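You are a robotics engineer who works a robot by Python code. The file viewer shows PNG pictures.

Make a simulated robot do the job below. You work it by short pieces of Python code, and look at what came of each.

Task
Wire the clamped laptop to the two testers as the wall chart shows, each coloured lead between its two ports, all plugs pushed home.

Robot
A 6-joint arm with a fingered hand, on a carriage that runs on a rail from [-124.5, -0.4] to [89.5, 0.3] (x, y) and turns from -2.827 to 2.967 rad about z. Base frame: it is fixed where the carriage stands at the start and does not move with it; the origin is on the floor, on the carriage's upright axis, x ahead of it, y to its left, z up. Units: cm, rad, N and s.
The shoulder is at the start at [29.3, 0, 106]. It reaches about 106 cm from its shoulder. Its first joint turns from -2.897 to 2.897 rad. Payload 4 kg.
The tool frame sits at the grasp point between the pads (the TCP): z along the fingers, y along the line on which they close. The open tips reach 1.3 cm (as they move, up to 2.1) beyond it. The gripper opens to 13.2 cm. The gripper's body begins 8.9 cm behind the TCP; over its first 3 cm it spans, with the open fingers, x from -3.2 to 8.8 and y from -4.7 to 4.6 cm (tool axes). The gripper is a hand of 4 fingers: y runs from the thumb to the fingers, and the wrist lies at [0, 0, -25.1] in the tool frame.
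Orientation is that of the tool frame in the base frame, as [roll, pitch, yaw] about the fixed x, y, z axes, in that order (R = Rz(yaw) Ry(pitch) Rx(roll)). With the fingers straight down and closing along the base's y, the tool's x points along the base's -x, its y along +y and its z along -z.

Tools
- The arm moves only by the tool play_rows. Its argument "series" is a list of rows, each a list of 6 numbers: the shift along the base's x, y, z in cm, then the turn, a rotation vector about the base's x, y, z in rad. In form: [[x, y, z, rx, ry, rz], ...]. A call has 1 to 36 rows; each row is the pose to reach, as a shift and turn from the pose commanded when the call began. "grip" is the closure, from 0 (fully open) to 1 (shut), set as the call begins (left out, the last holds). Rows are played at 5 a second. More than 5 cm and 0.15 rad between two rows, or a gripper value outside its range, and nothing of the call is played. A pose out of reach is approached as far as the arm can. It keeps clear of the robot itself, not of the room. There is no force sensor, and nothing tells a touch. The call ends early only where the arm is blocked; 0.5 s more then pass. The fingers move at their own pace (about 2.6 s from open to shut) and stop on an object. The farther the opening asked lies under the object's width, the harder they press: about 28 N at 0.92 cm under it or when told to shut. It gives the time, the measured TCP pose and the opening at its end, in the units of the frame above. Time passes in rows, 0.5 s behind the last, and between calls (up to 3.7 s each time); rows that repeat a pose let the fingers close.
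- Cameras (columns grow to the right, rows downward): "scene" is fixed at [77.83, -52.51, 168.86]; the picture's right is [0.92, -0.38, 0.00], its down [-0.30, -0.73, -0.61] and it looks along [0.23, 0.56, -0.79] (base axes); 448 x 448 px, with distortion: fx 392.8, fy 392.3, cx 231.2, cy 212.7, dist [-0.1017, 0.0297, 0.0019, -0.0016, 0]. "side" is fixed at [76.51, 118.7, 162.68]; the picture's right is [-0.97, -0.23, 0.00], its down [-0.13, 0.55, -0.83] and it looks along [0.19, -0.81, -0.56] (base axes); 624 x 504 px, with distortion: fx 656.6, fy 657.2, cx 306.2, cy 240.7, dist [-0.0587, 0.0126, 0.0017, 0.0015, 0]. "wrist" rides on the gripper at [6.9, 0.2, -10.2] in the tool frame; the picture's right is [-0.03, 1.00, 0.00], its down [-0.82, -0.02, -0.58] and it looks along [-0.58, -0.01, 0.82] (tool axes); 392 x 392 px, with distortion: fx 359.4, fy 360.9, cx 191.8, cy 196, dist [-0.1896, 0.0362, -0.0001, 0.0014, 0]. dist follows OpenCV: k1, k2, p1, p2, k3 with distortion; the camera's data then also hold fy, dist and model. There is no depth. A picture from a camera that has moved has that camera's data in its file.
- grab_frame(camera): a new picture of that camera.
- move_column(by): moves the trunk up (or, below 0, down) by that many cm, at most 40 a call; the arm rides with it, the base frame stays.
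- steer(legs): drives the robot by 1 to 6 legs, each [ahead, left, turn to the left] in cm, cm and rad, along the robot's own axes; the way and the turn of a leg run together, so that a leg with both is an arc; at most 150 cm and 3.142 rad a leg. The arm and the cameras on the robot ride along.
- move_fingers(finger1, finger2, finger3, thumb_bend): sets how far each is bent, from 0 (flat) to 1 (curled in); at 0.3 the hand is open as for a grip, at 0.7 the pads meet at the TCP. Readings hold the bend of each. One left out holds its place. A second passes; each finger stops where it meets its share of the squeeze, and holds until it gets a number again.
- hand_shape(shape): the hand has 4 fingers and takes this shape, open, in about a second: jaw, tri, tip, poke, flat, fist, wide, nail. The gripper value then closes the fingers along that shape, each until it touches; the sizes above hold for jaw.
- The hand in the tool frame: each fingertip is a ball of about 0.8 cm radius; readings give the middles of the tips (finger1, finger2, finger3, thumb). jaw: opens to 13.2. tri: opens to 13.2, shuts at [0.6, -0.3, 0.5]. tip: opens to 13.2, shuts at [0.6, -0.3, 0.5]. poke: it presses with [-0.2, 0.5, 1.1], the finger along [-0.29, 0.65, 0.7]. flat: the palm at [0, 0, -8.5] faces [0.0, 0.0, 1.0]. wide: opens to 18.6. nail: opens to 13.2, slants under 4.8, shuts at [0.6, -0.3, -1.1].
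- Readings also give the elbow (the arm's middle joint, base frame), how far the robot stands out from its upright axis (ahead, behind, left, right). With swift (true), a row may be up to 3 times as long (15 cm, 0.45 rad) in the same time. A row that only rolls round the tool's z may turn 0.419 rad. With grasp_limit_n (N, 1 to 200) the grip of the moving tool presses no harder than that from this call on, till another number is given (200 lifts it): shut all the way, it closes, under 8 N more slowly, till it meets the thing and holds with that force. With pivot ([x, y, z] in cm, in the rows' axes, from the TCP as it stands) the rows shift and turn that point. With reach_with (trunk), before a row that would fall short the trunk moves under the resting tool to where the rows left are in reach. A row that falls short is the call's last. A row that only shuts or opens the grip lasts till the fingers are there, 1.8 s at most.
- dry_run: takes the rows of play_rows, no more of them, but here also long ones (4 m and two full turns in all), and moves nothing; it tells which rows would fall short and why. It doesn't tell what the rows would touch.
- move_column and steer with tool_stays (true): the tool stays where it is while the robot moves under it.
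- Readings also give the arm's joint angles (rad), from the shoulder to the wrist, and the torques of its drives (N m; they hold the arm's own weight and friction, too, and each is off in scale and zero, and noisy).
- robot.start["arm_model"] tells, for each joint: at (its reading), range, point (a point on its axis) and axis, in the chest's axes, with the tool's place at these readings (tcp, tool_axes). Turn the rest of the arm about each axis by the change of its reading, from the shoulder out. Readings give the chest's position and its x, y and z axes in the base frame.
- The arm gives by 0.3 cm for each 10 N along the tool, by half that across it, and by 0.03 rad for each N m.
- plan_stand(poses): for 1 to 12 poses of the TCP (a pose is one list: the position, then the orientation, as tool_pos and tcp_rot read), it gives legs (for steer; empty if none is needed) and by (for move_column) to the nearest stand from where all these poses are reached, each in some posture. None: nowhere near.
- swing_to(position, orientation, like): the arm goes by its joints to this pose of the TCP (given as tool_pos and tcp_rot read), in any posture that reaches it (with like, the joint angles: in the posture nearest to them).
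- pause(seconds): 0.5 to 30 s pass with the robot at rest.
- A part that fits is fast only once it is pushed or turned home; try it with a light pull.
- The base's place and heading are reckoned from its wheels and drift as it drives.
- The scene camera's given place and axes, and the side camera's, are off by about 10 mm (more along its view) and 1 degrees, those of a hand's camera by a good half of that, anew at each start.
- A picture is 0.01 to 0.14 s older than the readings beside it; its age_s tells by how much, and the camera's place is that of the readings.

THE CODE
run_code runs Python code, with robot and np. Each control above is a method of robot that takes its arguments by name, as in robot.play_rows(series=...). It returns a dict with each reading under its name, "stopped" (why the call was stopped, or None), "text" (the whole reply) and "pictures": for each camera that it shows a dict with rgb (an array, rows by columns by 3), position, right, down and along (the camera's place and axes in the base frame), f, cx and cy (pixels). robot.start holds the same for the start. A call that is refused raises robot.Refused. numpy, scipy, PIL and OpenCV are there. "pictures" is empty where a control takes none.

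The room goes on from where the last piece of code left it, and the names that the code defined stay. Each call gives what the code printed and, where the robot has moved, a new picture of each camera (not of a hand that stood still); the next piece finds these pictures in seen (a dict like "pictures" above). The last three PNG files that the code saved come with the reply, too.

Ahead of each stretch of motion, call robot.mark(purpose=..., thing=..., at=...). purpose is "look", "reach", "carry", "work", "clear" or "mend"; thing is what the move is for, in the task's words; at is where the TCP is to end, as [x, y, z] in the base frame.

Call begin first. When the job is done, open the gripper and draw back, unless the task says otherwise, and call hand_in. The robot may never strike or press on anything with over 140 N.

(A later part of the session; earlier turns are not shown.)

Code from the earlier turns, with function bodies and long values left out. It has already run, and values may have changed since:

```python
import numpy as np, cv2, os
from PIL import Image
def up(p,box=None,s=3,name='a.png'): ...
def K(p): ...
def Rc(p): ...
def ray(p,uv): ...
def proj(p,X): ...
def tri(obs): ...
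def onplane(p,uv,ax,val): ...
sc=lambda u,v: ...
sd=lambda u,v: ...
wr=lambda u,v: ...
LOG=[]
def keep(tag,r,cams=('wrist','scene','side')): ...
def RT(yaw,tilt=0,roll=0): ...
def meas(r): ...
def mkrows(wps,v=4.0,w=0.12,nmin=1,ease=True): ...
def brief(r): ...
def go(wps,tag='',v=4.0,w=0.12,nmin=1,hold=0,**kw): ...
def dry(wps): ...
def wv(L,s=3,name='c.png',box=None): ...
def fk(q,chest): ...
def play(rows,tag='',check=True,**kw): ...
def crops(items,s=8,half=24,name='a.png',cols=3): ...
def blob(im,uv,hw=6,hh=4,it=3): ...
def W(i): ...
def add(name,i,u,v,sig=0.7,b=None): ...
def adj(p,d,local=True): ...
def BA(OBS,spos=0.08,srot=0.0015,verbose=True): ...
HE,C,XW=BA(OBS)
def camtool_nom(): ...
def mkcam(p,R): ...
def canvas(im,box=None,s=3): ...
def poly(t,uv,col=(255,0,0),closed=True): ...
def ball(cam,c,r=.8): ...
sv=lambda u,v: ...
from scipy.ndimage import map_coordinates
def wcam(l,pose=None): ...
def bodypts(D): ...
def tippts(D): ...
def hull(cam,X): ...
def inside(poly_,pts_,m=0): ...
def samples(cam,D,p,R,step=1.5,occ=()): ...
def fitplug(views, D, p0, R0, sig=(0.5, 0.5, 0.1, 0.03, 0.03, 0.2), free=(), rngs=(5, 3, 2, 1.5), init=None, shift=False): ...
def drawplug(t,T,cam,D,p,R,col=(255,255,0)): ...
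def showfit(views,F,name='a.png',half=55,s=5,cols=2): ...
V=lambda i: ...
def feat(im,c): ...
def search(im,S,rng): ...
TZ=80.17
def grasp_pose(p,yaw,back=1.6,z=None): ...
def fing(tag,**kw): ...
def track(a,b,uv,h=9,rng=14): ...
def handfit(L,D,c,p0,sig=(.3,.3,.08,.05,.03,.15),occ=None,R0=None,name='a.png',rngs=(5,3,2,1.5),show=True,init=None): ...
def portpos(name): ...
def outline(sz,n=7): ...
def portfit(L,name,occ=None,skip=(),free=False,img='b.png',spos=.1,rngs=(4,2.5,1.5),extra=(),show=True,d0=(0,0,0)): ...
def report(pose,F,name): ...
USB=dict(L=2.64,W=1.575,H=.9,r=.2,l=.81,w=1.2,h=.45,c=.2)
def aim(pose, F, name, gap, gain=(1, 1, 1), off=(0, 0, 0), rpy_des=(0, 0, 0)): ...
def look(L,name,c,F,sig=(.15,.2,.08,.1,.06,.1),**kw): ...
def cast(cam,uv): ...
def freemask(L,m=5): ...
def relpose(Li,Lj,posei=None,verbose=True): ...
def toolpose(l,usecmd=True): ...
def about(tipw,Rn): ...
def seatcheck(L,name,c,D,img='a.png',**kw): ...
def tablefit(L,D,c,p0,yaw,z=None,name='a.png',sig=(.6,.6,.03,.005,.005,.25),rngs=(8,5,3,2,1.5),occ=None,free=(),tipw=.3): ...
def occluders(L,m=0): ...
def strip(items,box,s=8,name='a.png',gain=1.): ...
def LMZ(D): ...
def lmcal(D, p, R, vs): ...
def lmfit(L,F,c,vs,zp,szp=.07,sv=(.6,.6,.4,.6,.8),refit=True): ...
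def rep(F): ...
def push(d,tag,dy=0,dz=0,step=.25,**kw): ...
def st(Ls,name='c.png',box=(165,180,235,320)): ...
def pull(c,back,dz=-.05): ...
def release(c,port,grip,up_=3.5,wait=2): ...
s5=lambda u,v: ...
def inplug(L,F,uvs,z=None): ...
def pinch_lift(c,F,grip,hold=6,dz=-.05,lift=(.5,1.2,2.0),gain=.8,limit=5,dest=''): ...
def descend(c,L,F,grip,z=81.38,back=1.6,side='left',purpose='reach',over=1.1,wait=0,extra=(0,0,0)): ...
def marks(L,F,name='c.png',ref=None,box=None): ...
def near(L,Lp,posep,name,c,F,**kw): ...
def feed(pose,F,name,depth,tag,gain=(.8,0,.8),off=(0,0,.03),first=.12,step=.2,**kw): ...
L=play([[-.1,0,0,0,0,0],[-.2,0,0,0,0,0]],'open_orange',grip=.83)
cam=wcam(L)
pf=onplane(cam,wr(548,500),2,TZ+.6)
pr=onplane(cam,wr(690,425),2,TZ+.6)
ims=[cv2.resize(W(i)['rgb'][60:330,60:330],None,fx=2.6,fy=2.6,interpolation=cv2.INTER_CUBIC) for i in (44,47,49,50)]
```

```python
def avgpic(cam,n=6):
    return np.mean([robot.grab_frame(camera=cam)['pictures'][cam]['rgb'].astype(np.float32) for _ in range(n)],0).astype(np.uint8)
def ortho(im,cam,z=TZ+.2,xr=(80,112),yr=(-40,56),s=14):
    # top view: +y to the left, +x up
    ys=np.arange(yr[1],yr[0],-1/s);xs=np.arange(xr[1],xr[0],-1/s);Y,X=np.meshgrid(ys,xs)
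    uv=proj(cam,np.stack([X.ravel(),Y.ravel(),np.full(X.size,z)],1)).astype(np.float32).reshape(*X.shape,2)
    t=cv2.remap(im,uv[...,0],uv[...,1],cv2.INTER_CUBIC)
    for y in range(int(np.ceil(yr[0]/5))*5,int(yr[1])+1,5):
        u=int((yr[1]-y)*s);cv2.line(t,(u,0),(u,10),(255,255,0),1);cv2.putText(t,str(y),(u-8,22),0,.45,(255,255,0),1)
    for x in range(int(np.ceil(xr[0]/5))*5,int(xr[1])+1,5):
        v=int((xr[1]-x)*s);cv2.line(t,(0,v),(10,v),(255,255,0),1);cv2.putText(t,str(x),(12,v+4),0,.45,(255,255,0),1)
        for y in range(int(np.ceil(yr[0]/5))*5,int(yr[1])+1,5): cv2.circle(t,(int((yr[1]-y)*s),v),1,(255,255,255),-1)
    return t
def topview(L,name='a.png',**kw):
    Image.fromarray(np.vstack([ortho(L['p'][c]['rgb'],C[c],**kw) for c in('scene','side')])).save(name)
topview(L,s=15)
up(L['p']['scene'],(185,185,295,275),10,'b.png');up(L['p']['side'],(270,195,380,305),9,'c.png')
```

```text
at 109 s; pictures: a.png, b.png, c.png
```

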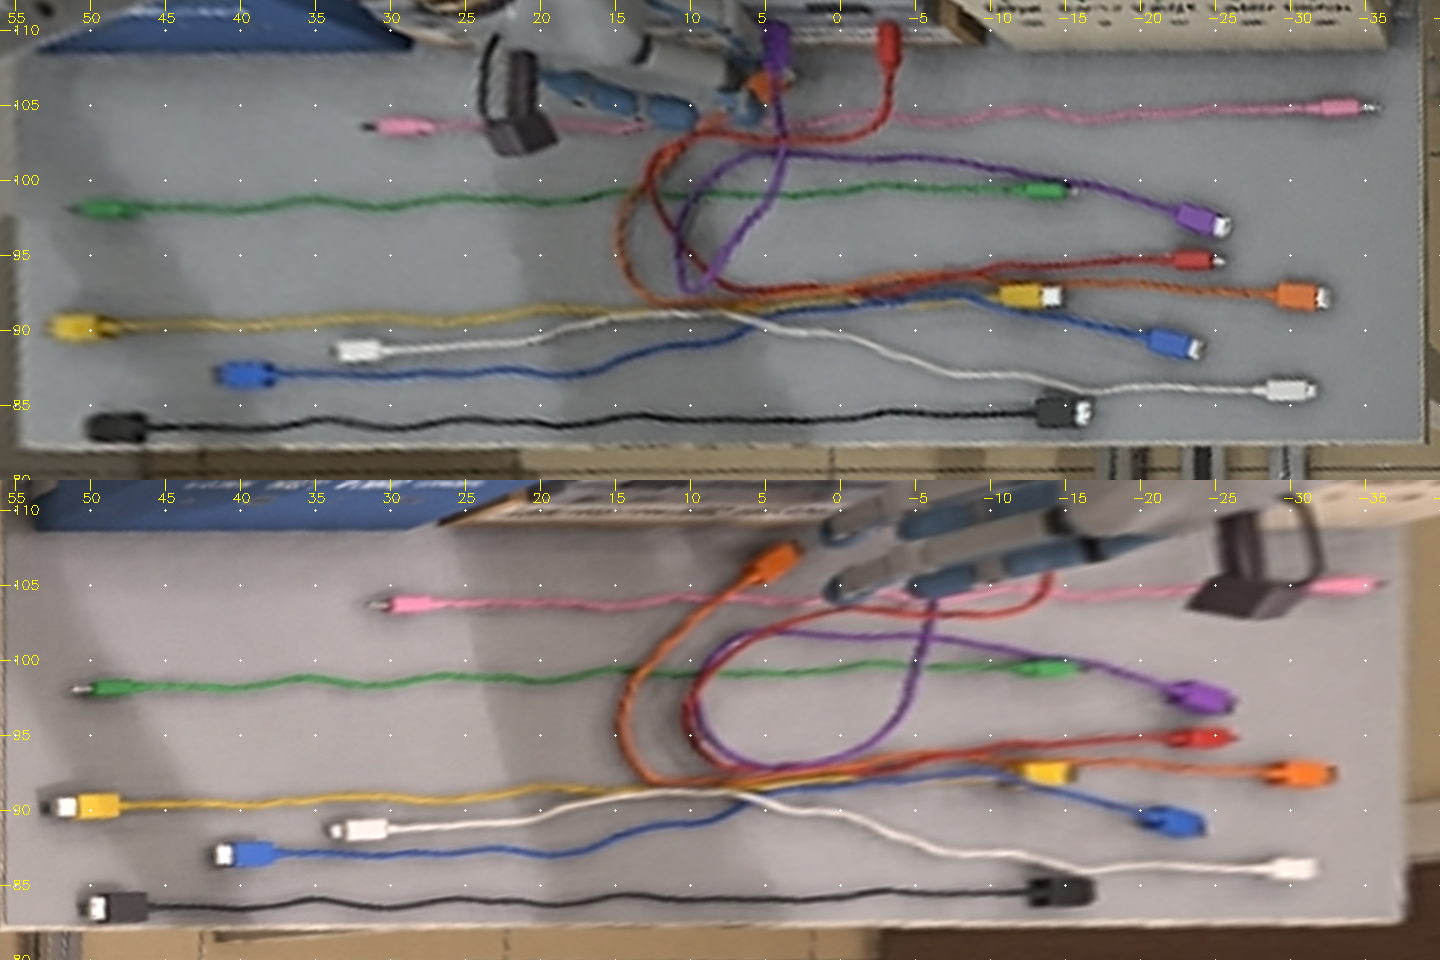

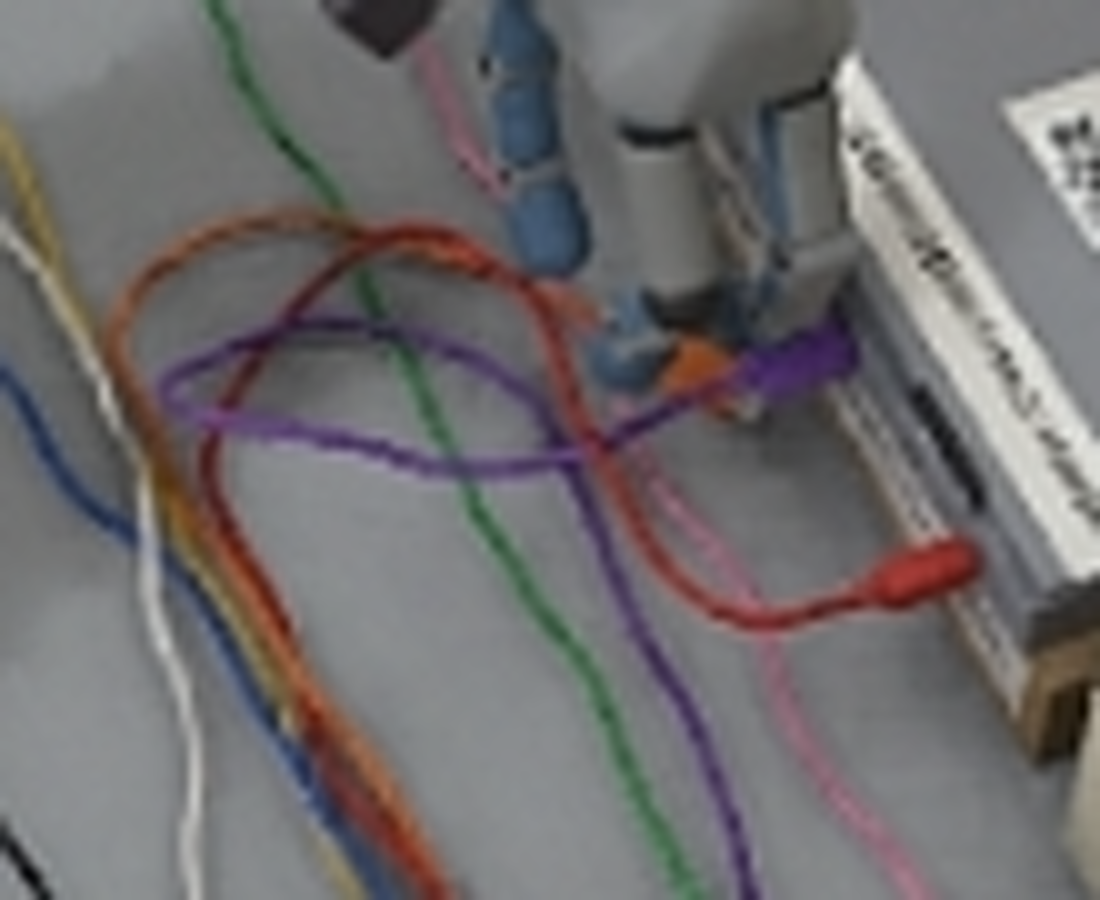

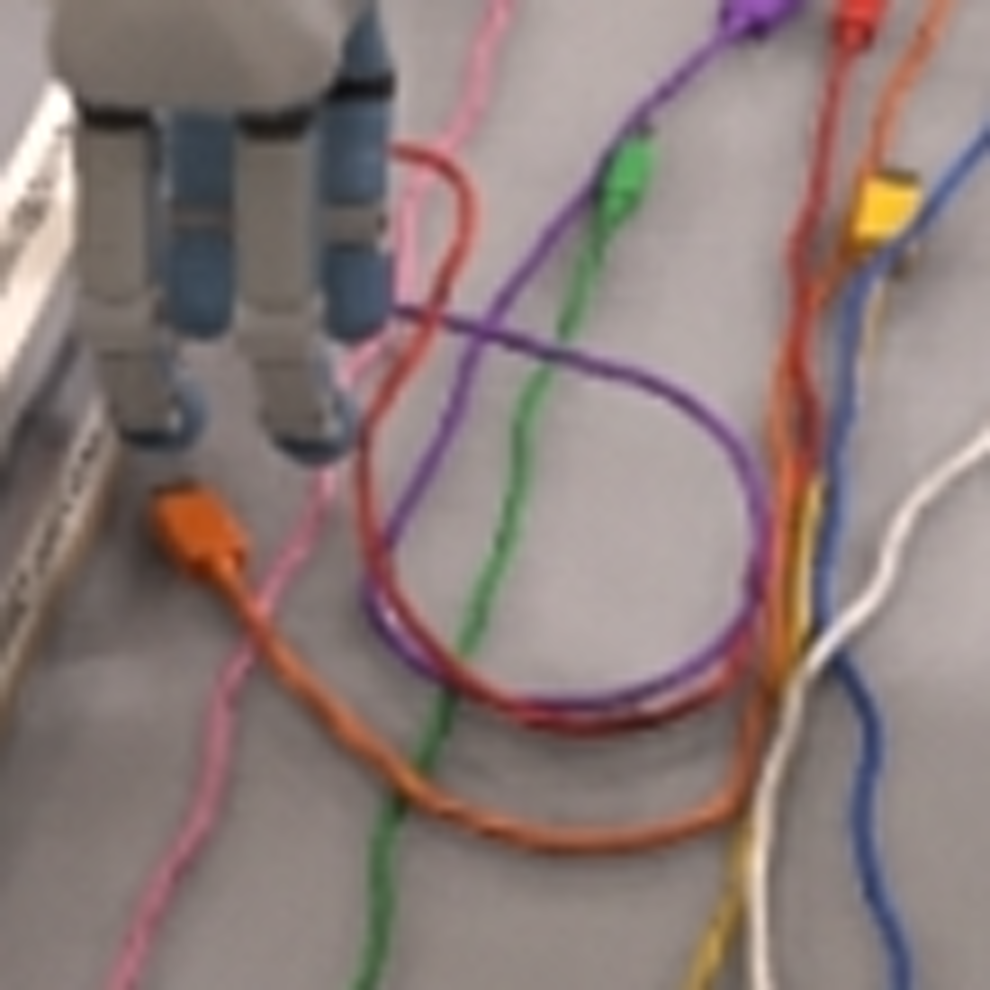

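```python
def centre(im,cam,c,X0,n,half=1.0,z=TZ+.19):
    ts=np.linspace(-half,half,81);P_=np.array([[X0[0]+t*n[0],X0[1]+t*n[1],z] for t in ts]);uv=proj(cam,P_)
    f=map_coordinates(cv2.GaussianBlur(feat(im,c),(0,0),.6),[uv[:,1],uv[:,0]],order=3,mode='nearest');w=np.clip(f-.6*f.max(),0,None);return (w*ts).sum()/w.sum(),f.max()
cam=wcam(L);n=np.array([.73,.68])
for X0 in [(104.9,6.9),(103.4,9.2),(102.8,9.9),(102.3,10.5),(101.7,11.1),(101,11.8),(100.2,12.6)]:
    o=[centre(L['p'][k]['rgb'],cm,'orange',X0,n,half=.7)[0] for k,cm in(('wrist',cam),('side',C['side']),('scene',C['scene']))]
    sl=[((np.array([*X0,TZ])-cm['position'])[:2]@n)/(cm['position'][2]-TZ) for cm in(cam,C['side'],C['scene'])]
    h=(o[0]-o[1])/(sl[0]-sl[1]);print(X0,np.round(o,2),np.round(sl,2),'h %.2f'%h,'off %.2f'%(o[0]-h*sl[0]))
for c,X0 in [('pink',(104,11.5)),('pink',(104.1,6)),('green',(99.3,11)),('green',(99.3,5))]:
    print(c,X0,[round(centre(L['p'][k]['rgb'],cm,c,X0,(1,0))[0],2) for k,cm in(('wrist',cam),('side',C['side']),('scene',C['scene']))])
Image.fromarray(ortho(L['p']['wrist']['rgb'],cam,xr=(97,110),yr=(-4,16),s=60)).save('a.png')
```

```text
code73:4: RuntimeWarning: invalid value encountered in scalar divide
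  f=map_coordinates(cv2.GaussianBlur(feat(im,c),(0,0),.6),[uv[:,1],uv[:,0]],order=3,mode='nearest');w=np.clip(f-.6*f.max(),0,None);return (w*ts).sum()/w.sum(),f.max()
(104.9, 6.9) [  nan -0.02   nan] [ 0.34 -0.65  0.69] h nan off nan
(103.4, 9.2) [ 0.03 -0.08 -0.25] [ 0.37 -0.65  0.69] h 0.11 off -0.01
(102.8, 9.9) [ 0.01 -0.1  -0.01] [ 0.37 -0.65  0.69] h 0.11 off -0.03
(102.3, 10.5) [-0.29 -0.15  0.1 ] [ 0.38 -0.65  0.69] h -0.13 off -0.24
(101.7, 11.1) [-0.27 -0.14  0.25] [ 0.37 -0.65  0.69] h -0.13 off -0.22
(101, 11.8) [-0.26 -0.13  0.36] [ 0.37 -0.65  0.69] h -0.13 off -0.21
(100.2, 12.6) [-0.02 -0.21  0.14] [ 0.37 -0.65  0.69] h 0.19 off -0.09
pink (104, 11.5) [np.float64(0.06), np.float64(0.14), np.float64(-1.0)]
pink (104.1, 6) [np.float64(-0.87), np.float64(0.91), np.float64(-0.97)]
green (99.3, 11) [np.float64(-0.18), np.float64(-0.23), np.float64(-0.3)]
green (99.3, 5) [np.float64(-0.49), np.float64(-0.14), np.float64(nan)]
at 109 s; pictures: a.png
```

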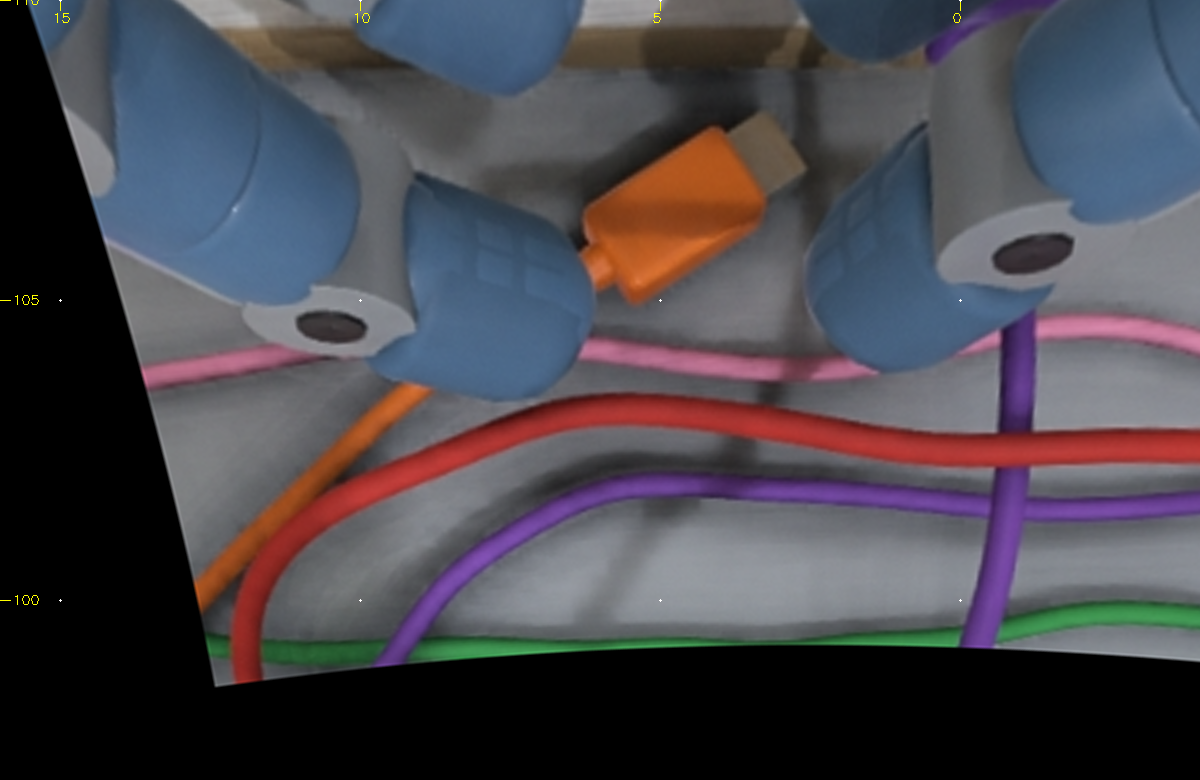

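```python
def at_front(q,R,zt=.5):
    # TCP for which the middle of the front pair's tips is at q
    return np.array(q,float)-R.apply([-1.8,0,zt])
Rq=RT(-.81,-.12);Q=np.array([102.55,10.2,TZ+.76]);n=np.array([.724,.69,0])
g=at_front(Q,Rq)
robot.mark(purpose='mend',thing='orange lead, cord behind the left plug',at=g.tolist())
L=go([([103.9,6.0,87.9],RT(-.08,-.08,-.03)),(g+[.6,-1.0,6.2],RT(-.55,-.11)),(g+n*.5+[0,0,3.3],Rq)],'hover_cord',v=2.5,grip=.93,grasp_limit_n=200)
wv(L);Image.fromarray(ortho(L['p']['wrist']['rgb'],wcam(L),z=TZ+.5,xr=(96,110),yr=(0,20),s=60)).save('a.png')
```

```text
{'stopped': None, 'time': 111.5, 'tool_pos': [101.69, 11.82, 85.01], 'tcp_rot': [3.14, -0.117, 2.337], 'width': 0.89, 'bend': [0.67, 0.67, 0.67, 0.67], 'fingertips': [[1.75, 1.33, 0.47], [-1.85, 1.27, 0.48], [-1.82, -1.31, 0.52], [1.77, -1.26, 0.55]], 'joint angles': [-0.185, 0.611, 0.0, 1.923, 0.157, 0.677, -0.707], 'joint torques': [0.1, -20.3, -0.32, -9.18, 0.08, 0.0, -0.06]}
cmd [101.721  11.796  84.942] meas-cmd [-0.031  0.024  0.068] [-0.001, -0.003, 0.005] log 52
at 112 s; pictures: scene, wrist, side, c.png, a.png
```

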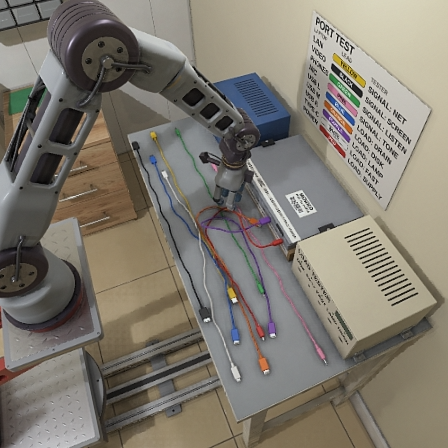

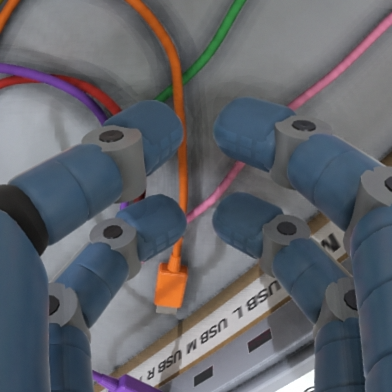

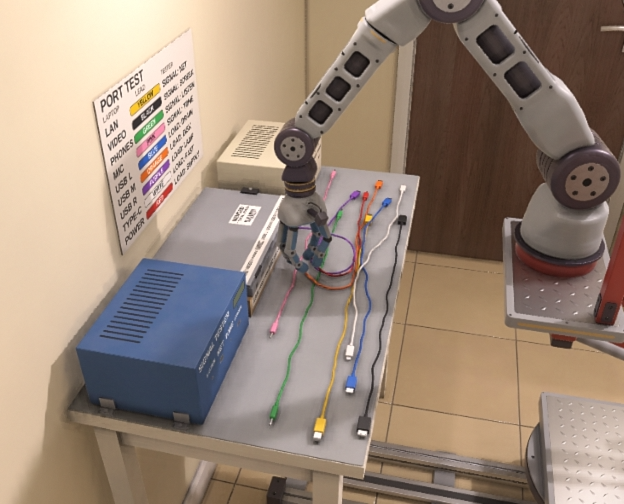

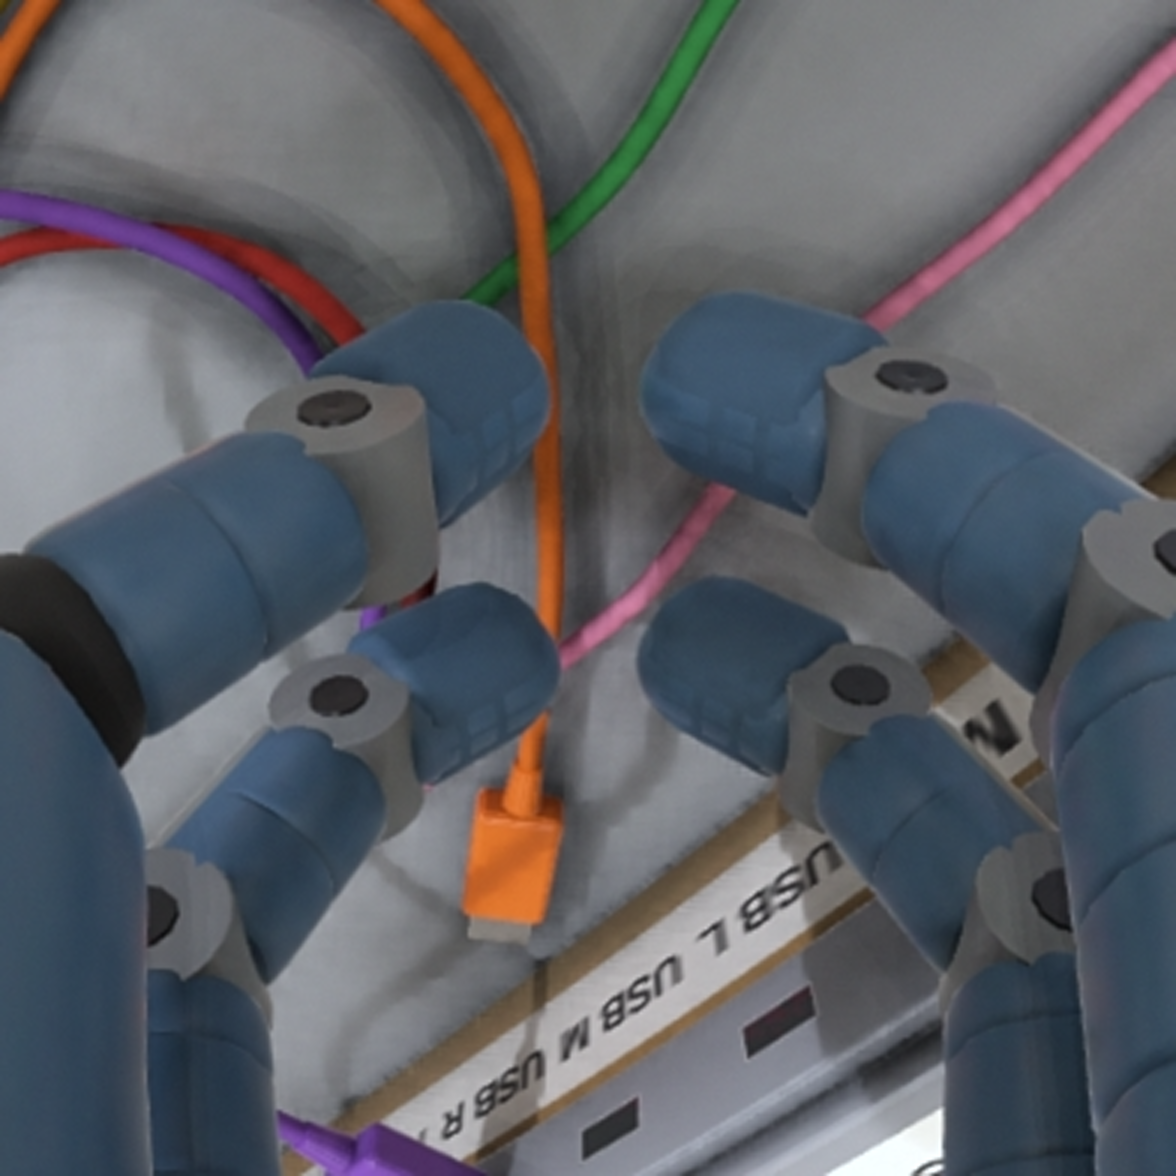

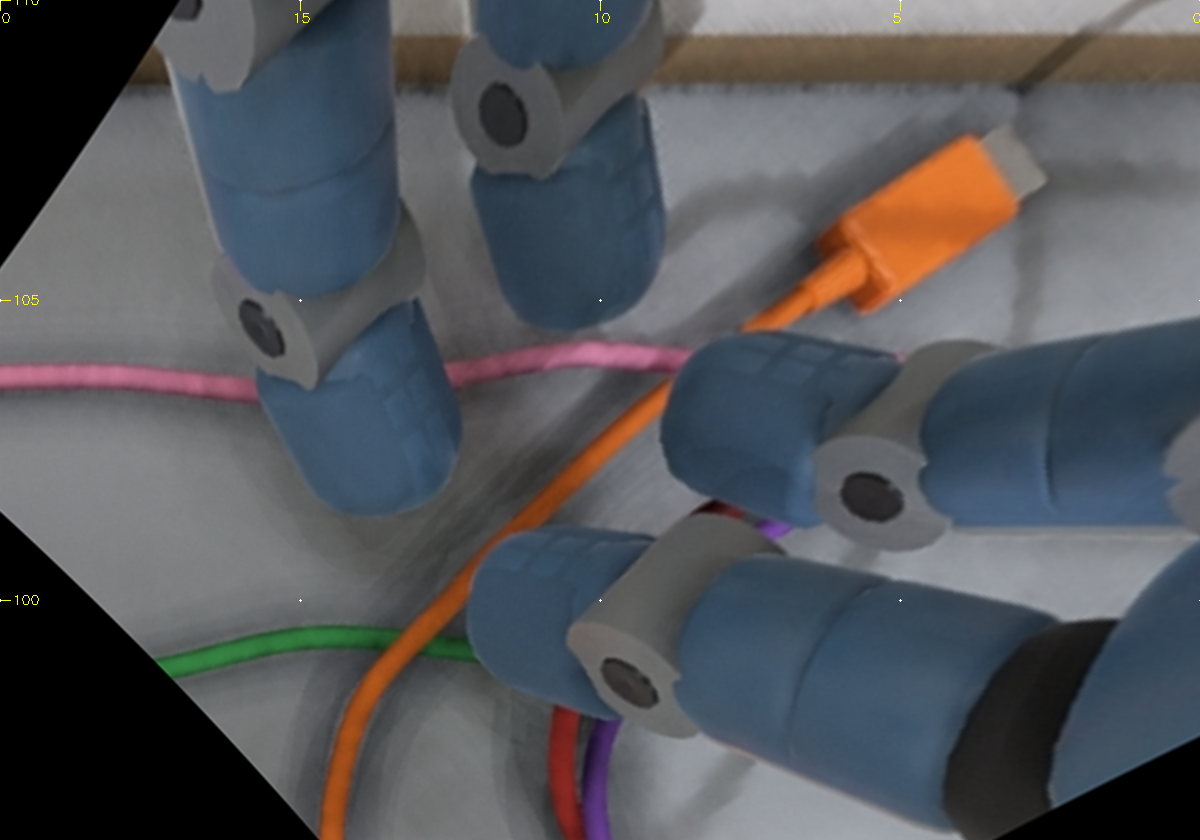

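```python
L=go([(g+n*.4+[0,0,1.6],Rq),(g+n*.05+[0,0,.5],Rq),(g+[0,0,-.03],Rq)],'down_cord',v=1.2)
La=L
d=np.array([np.cos(-.81),np.sin(-.81),0])
rows=[[0,0,0,0,0,0]]*4+[np.r_[-d*b+[0,0,h],0,0,0] for b,h in((0,.3),(.2,.8),(.6,1.4))]
L=play(rows,'lift_cord',grip=1.0,grasp_limit_n=6)
Image.fromarray(np.hstack([cv2.resize(l['p']['wrist']['rgb'],None,fx=2,fy=2,interpolation=cv2.INTER_CUBIC) for l in(La,L)])).save('a.png')
```

```text
{'stopped': None, 'time': 113.0, 'tool_pos': [101.38, 11.48, 81.75], 'tcp_rot': [3.138, -0.115, 2.337], 'width': 0.9, 'bend': [0.67, 0.68, 0.67, 0.67], 'fingertips': [[1.75, 1.33, 0.47], [-1.86, 1.21, 0.45], [-1.77, -1.35, 0.52], [1.77, -1.26, 0.55]], 'joint angles': [-0.18, 0.663, 0.0, 1.943, 0.173, 0.604, -0.733], 'joint torques': [-0.26, -19.57, -0.22, -6.35, 0.02, 0.01, 0.12]}
cmd [101.359  11.451  81.612] meas-cmd [0.021 0.029 0.138] [-0.001, -0.006, 0.005] log 53
{'stopped': None, 'time': 115.1, 'tool_pos': [100.97, 12.08, 82.92], 'tcp_rot': [3.14, -0.115, 2.336], 'width': 0.0, 'bend': [0.7, 0.7, 0.71, 0.7], 'fingertips': [[1.81, 0.48, 0.68], [-1.82, 0.67, 0.68], [-1.71, -0.47, 0.6], [1.79, -0.2, 0.66]], 'joint angles': [-0.19, 0.635, 0.0, 1.95, 0.169, 0.625, -0.717], 'joint torques': [0.28, -20.57, 0.19, -8.12, 0.1, 0.09, -0.06]}
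cmd [100.945  11.886  83.012] meas-cmd [ 0.025  0.194 -0.092] [-0.003, -0.005, 0.004] log 54
at 117 s; pictures: scene, wrist, side, a.png
```

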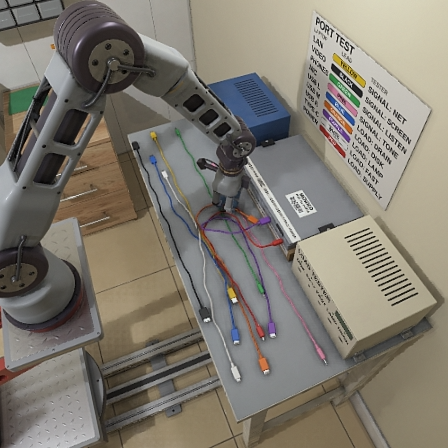

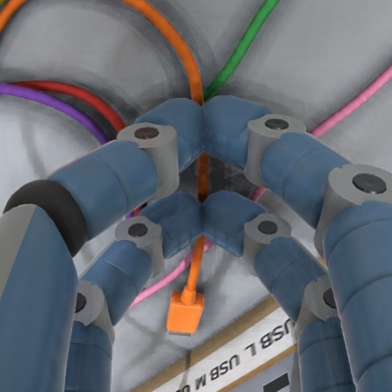

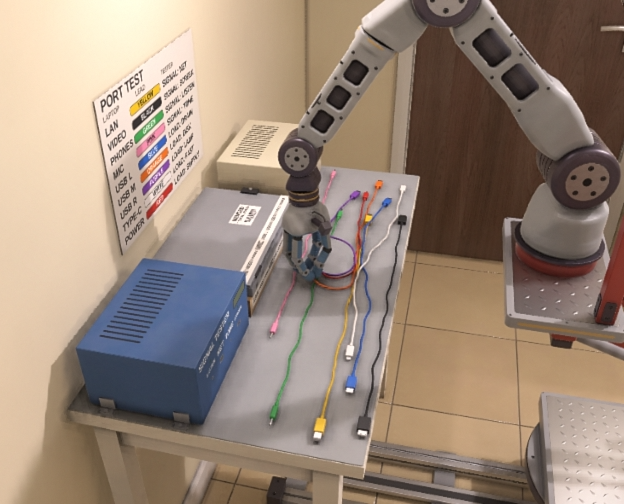

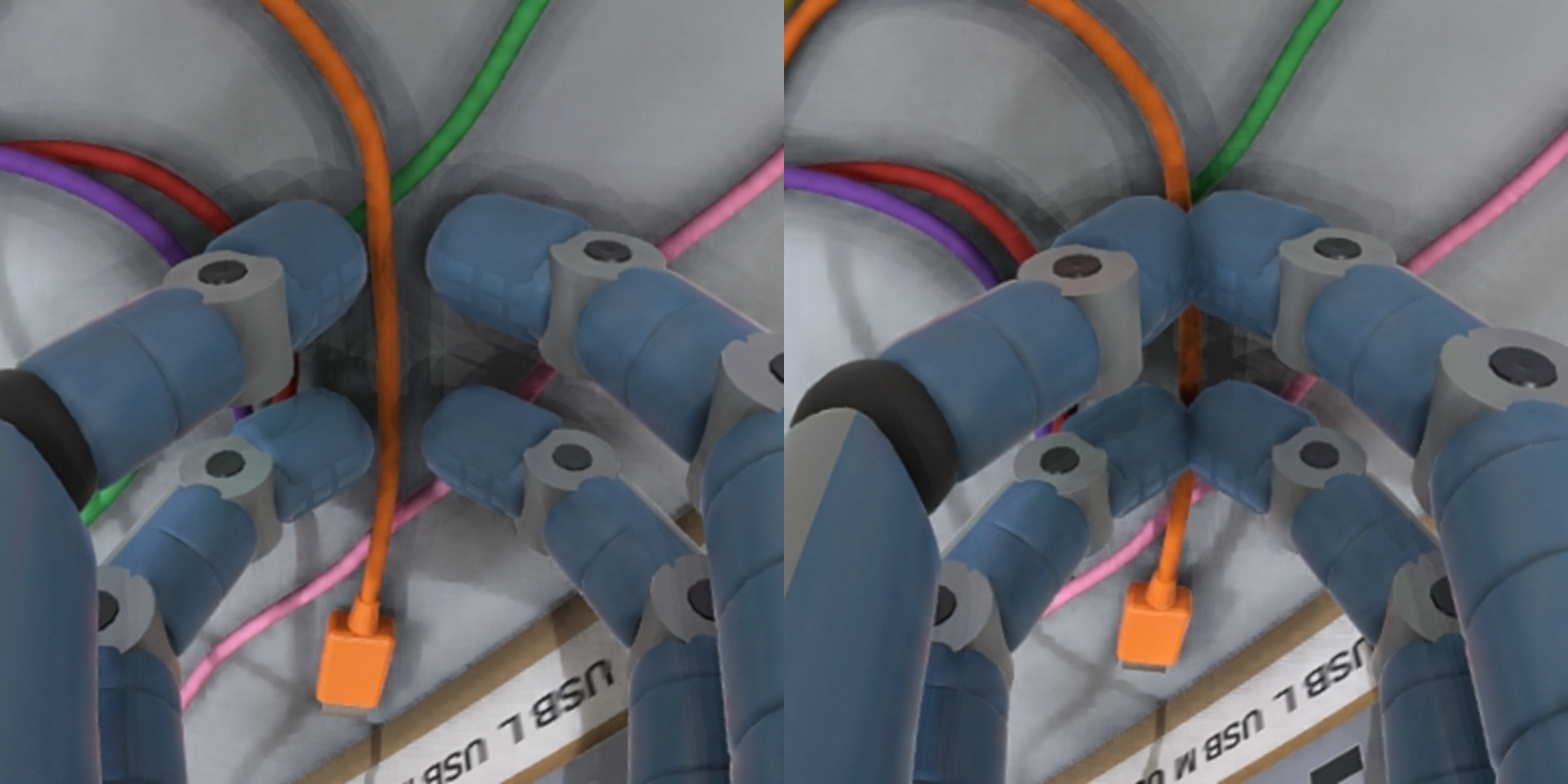

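```python
for l in (La,L):
    F_=tablefit(l,USB,'orange',[106.8,4],-1.0,sig=(.8,.8,.3,.2,.15,.25),rngs=(12,8,5,3,2))
Image.fromarray(np.vstack([ortho(l['p']['wrist']['rgb'],wcam(l),z=TZ+.5,xr=(93,110),yr=(-3,22),s=40) for l in(La,L)])).save('b.png')
```

```text
{'L': 2.64, 'W': 1.575, 'H': 0.9, 'r': 0.2, 'l': 0.81, 'w': 1.2, 'h': 0.45, 'c': 0.2} p [106.906   3.712  80.684] rpy [-0.009  0.033 -0.989] sd [0.11  0.016 0.077 0.028 0.021 0.008] rms 0.19
{'L': 2.64, 'W': 1.575, 'H': 0.9, 'r': 0.2, 'l': 0.81, 'w': 1.2, 'h': 0.45, 'c': 0.2} p [106.784   4.477  80.562] rpy [ 0.003  0.211 -0.973] sd [0.112 0.018 0.095 0.026 0.014 0.009] rms 0.22
at 117 s; pictures: a.png, b.png
```

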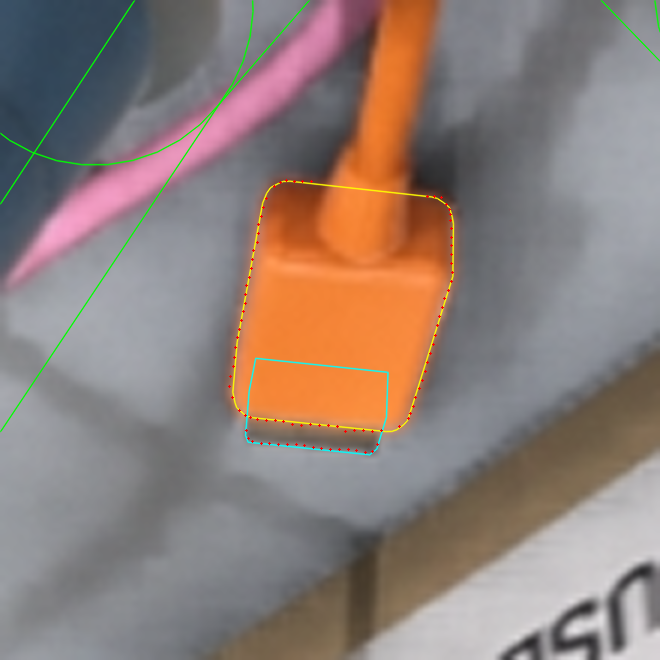

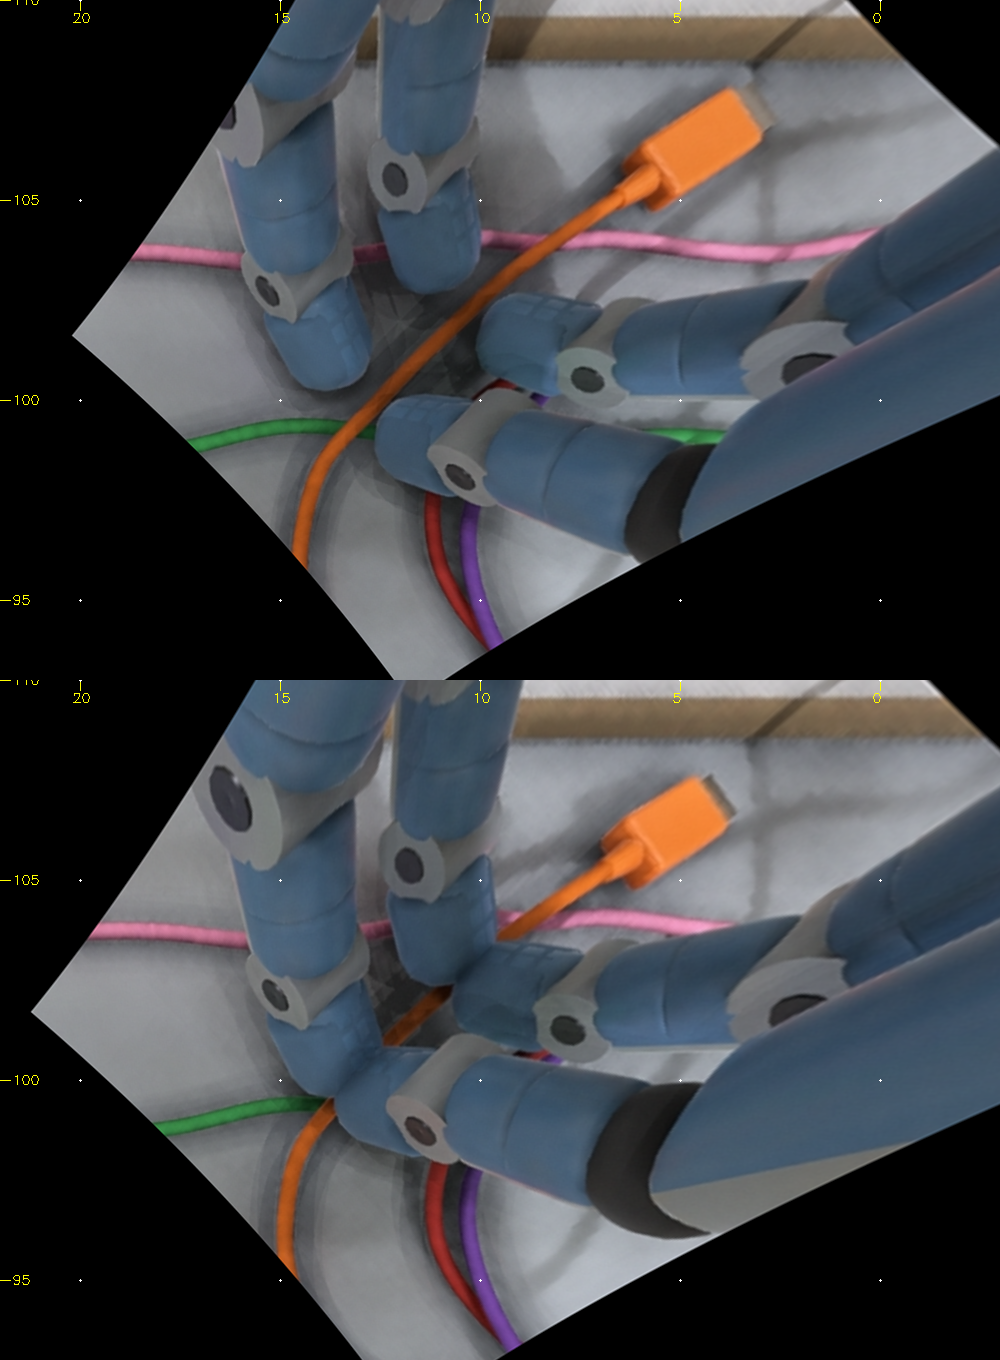

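```python
wps=[]
for q,yw,tl in [((99.9,13.8,84.2),-.72,-.08),((97.4,17.6,85),-.1,-.03),((95.7,21.3,84.7),.7,0),((95.0,23.4,83.4),1.25,0),((95.0,23.9,81.5),1.38,0)]:
    R=RT(yw,tl);wps.append((at_front(q,R),R))
robot.mark(purpose='mend',thing='orange lead, lay the left plug in the open',at=wps[-1][0].tolist())
L=go(wps,'lay_orange',v=2.0,w=.13)
wv(L);topview(L,s=15)
```

```text
{'stopped': None, 'time': 122.6, 'tool_pos': [94.8, 22.25, 81.92], 'tcp_rot': [3.136, 0.002, -1.755], 'width': 0.0, 'bend': [0.7, 0.7, 0.71, 0.7], 'fingertips': [[1.81, 0.48, 0.68], [-1.86, 0.64, 0.58], [-1.82, -0.36, 0.59], [1.79, -0.2, 0.66]], 'joint angles': [-0.478, 0.599, 0.0, 2.07, 0.01, 0.475, -2.487], 'joint torques': [-0.09, -19.56, -0.46, -7.33, 0.12, -0.09, -0.03]}
cmd [94.659 22.133 82.   ] meas-cmd [ 0.141  0.117 -0.08 ] [0.003, 0.005, 0.007] log 55
at 124 s; pictures: scene, wrist, side, c.png, a.png
```

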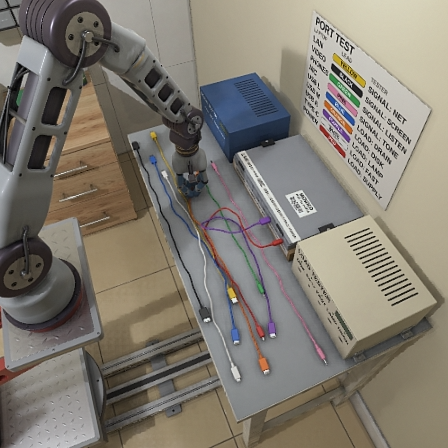

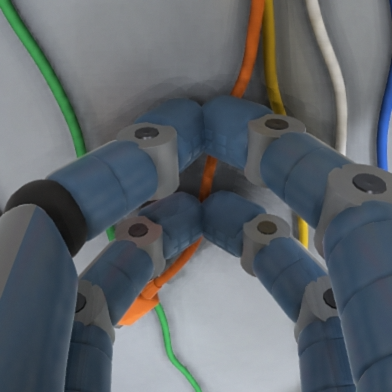

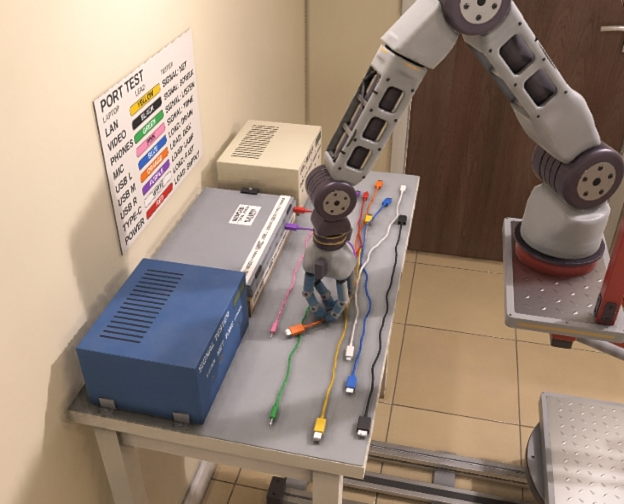

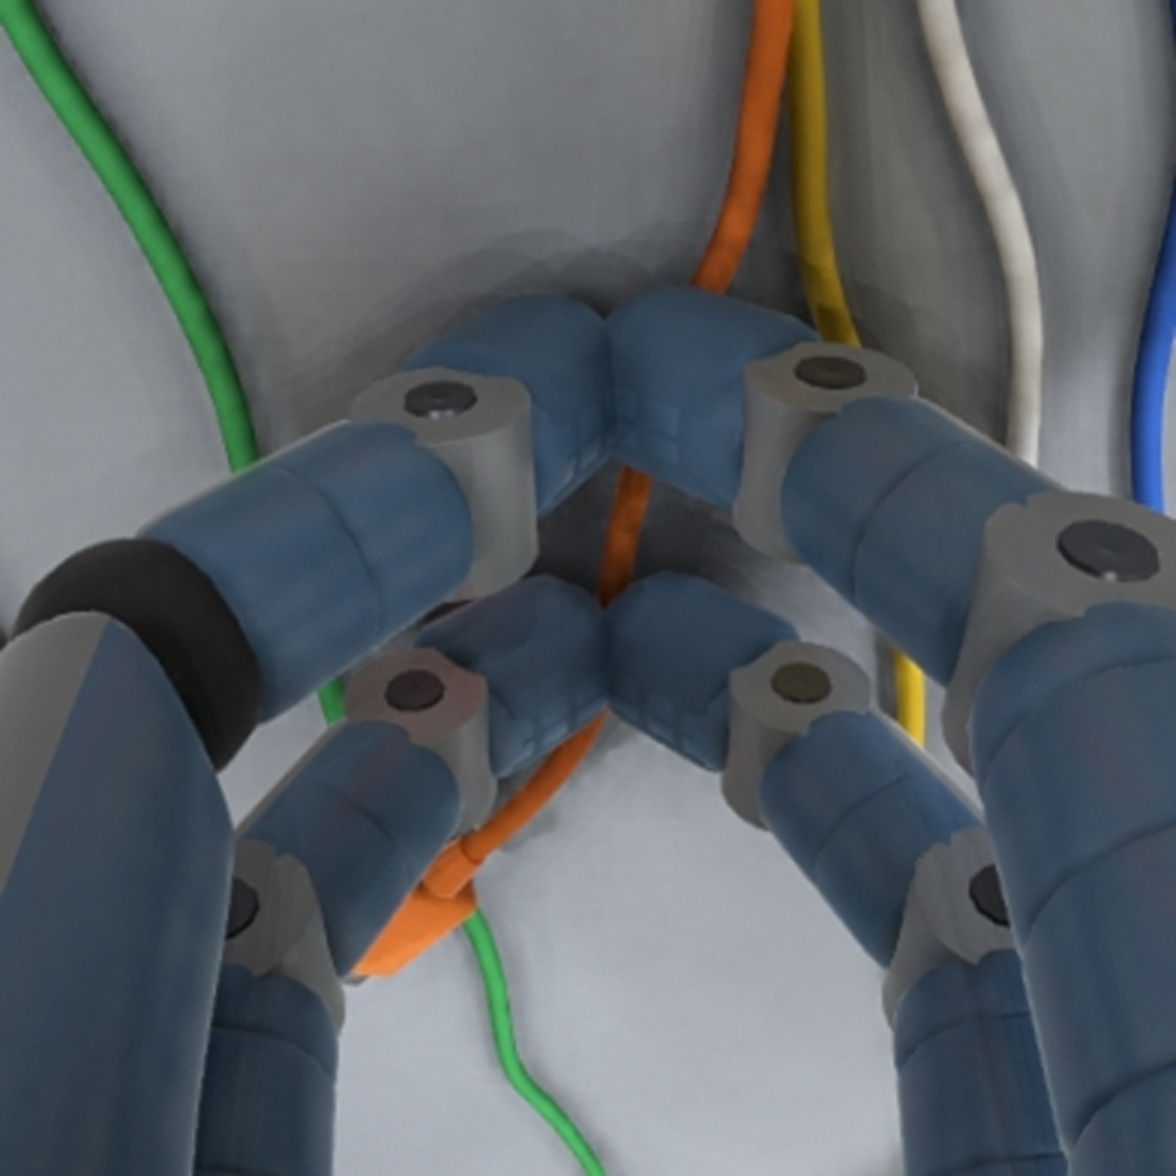

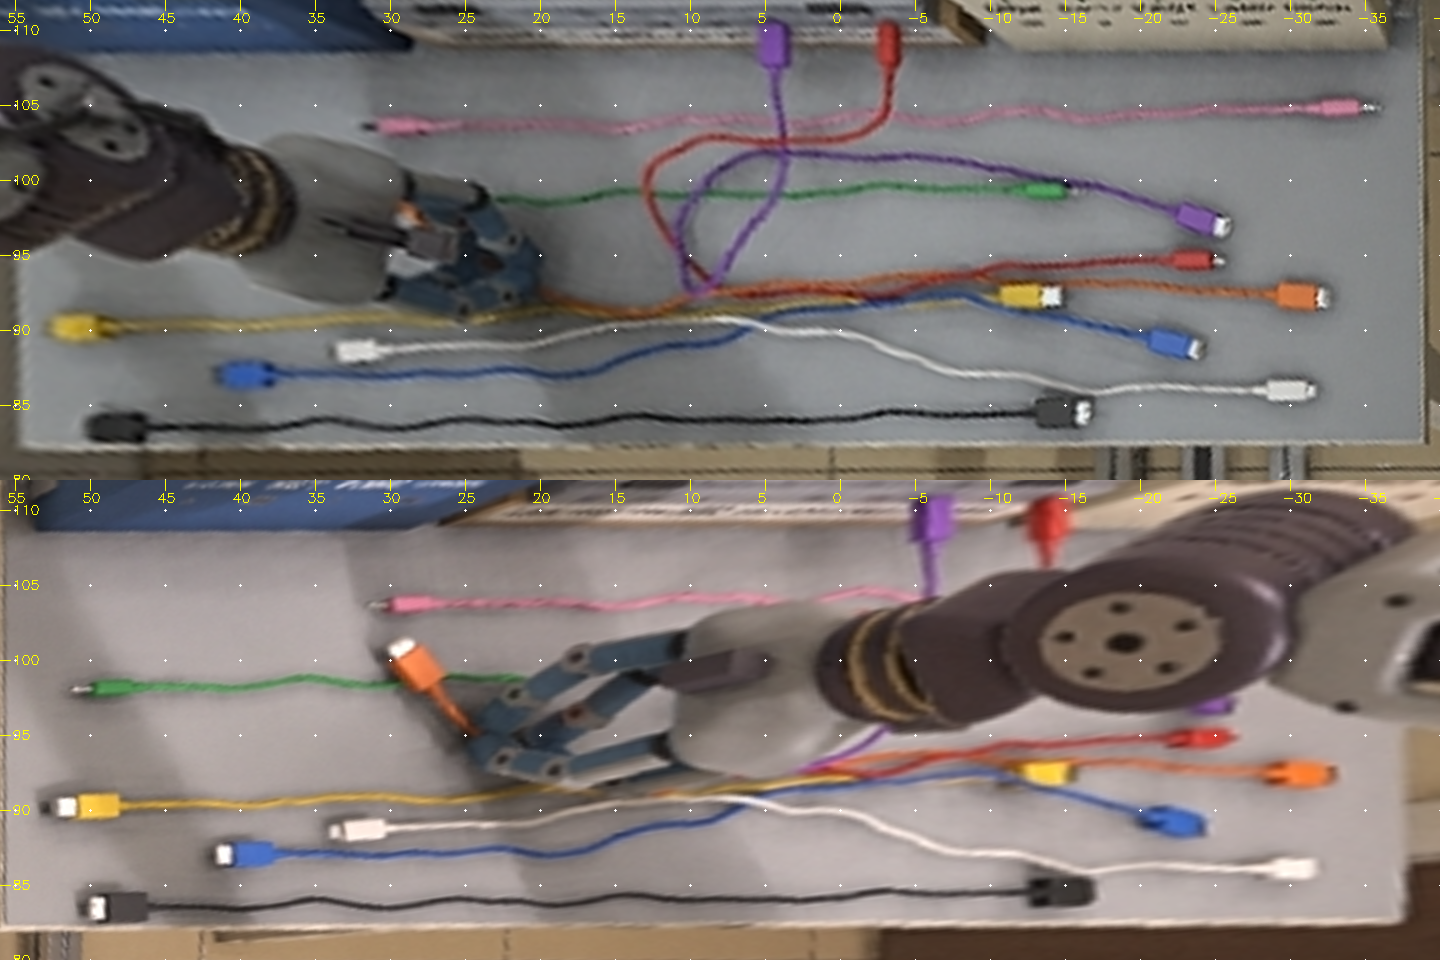

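```python
R=RT(1.0);q=at_front((91.9,24.2,81.65),R)
robot.mark(purpose='mend',thing='orange lead, lay the left plug in the open',at=q.tolist())
L=go([(q,R)],'lay_orange2',v=1.2,w=.12)
wv(L);Image.fromarray(ortho(L['p']['side']['rgb'],C['side'],z=TZ+.45,xr=(84,108),yr=(12,42),s=36)).save('a.png')
```

```text
{'stopped': None, 'time': 127.0, 'tool_pos': [90.91, 22.78, 82.29], 'tcp_rot': [-3.139, 0.003, -2.143], 'width': 0.0, 'bend': [0.7, 0.7, 0.71, 0.7], 'fingertips': [[1.81, 0.48, 0.68], [-1.86, 0.64, 0.58], [-1.82, -0.36, 0.59], [1.79, -0.2, 0.66]], 'joint angles': [-0.529, 0.553, 0.0, 2.164, 0.0, 0.421, -2.042], 'joint torques': [-0.62, -18.07, -0.1, -6.62, 0.1, 0.01, -0.04]}
cmd [90.927 22.685 82.15 ] meas-cmd [-0.017  0.095  0.14 ] [0.001, -0.004, -0.001] log 56
at 129 s; pictures: scene, wrist, side, c.png, a.png
```

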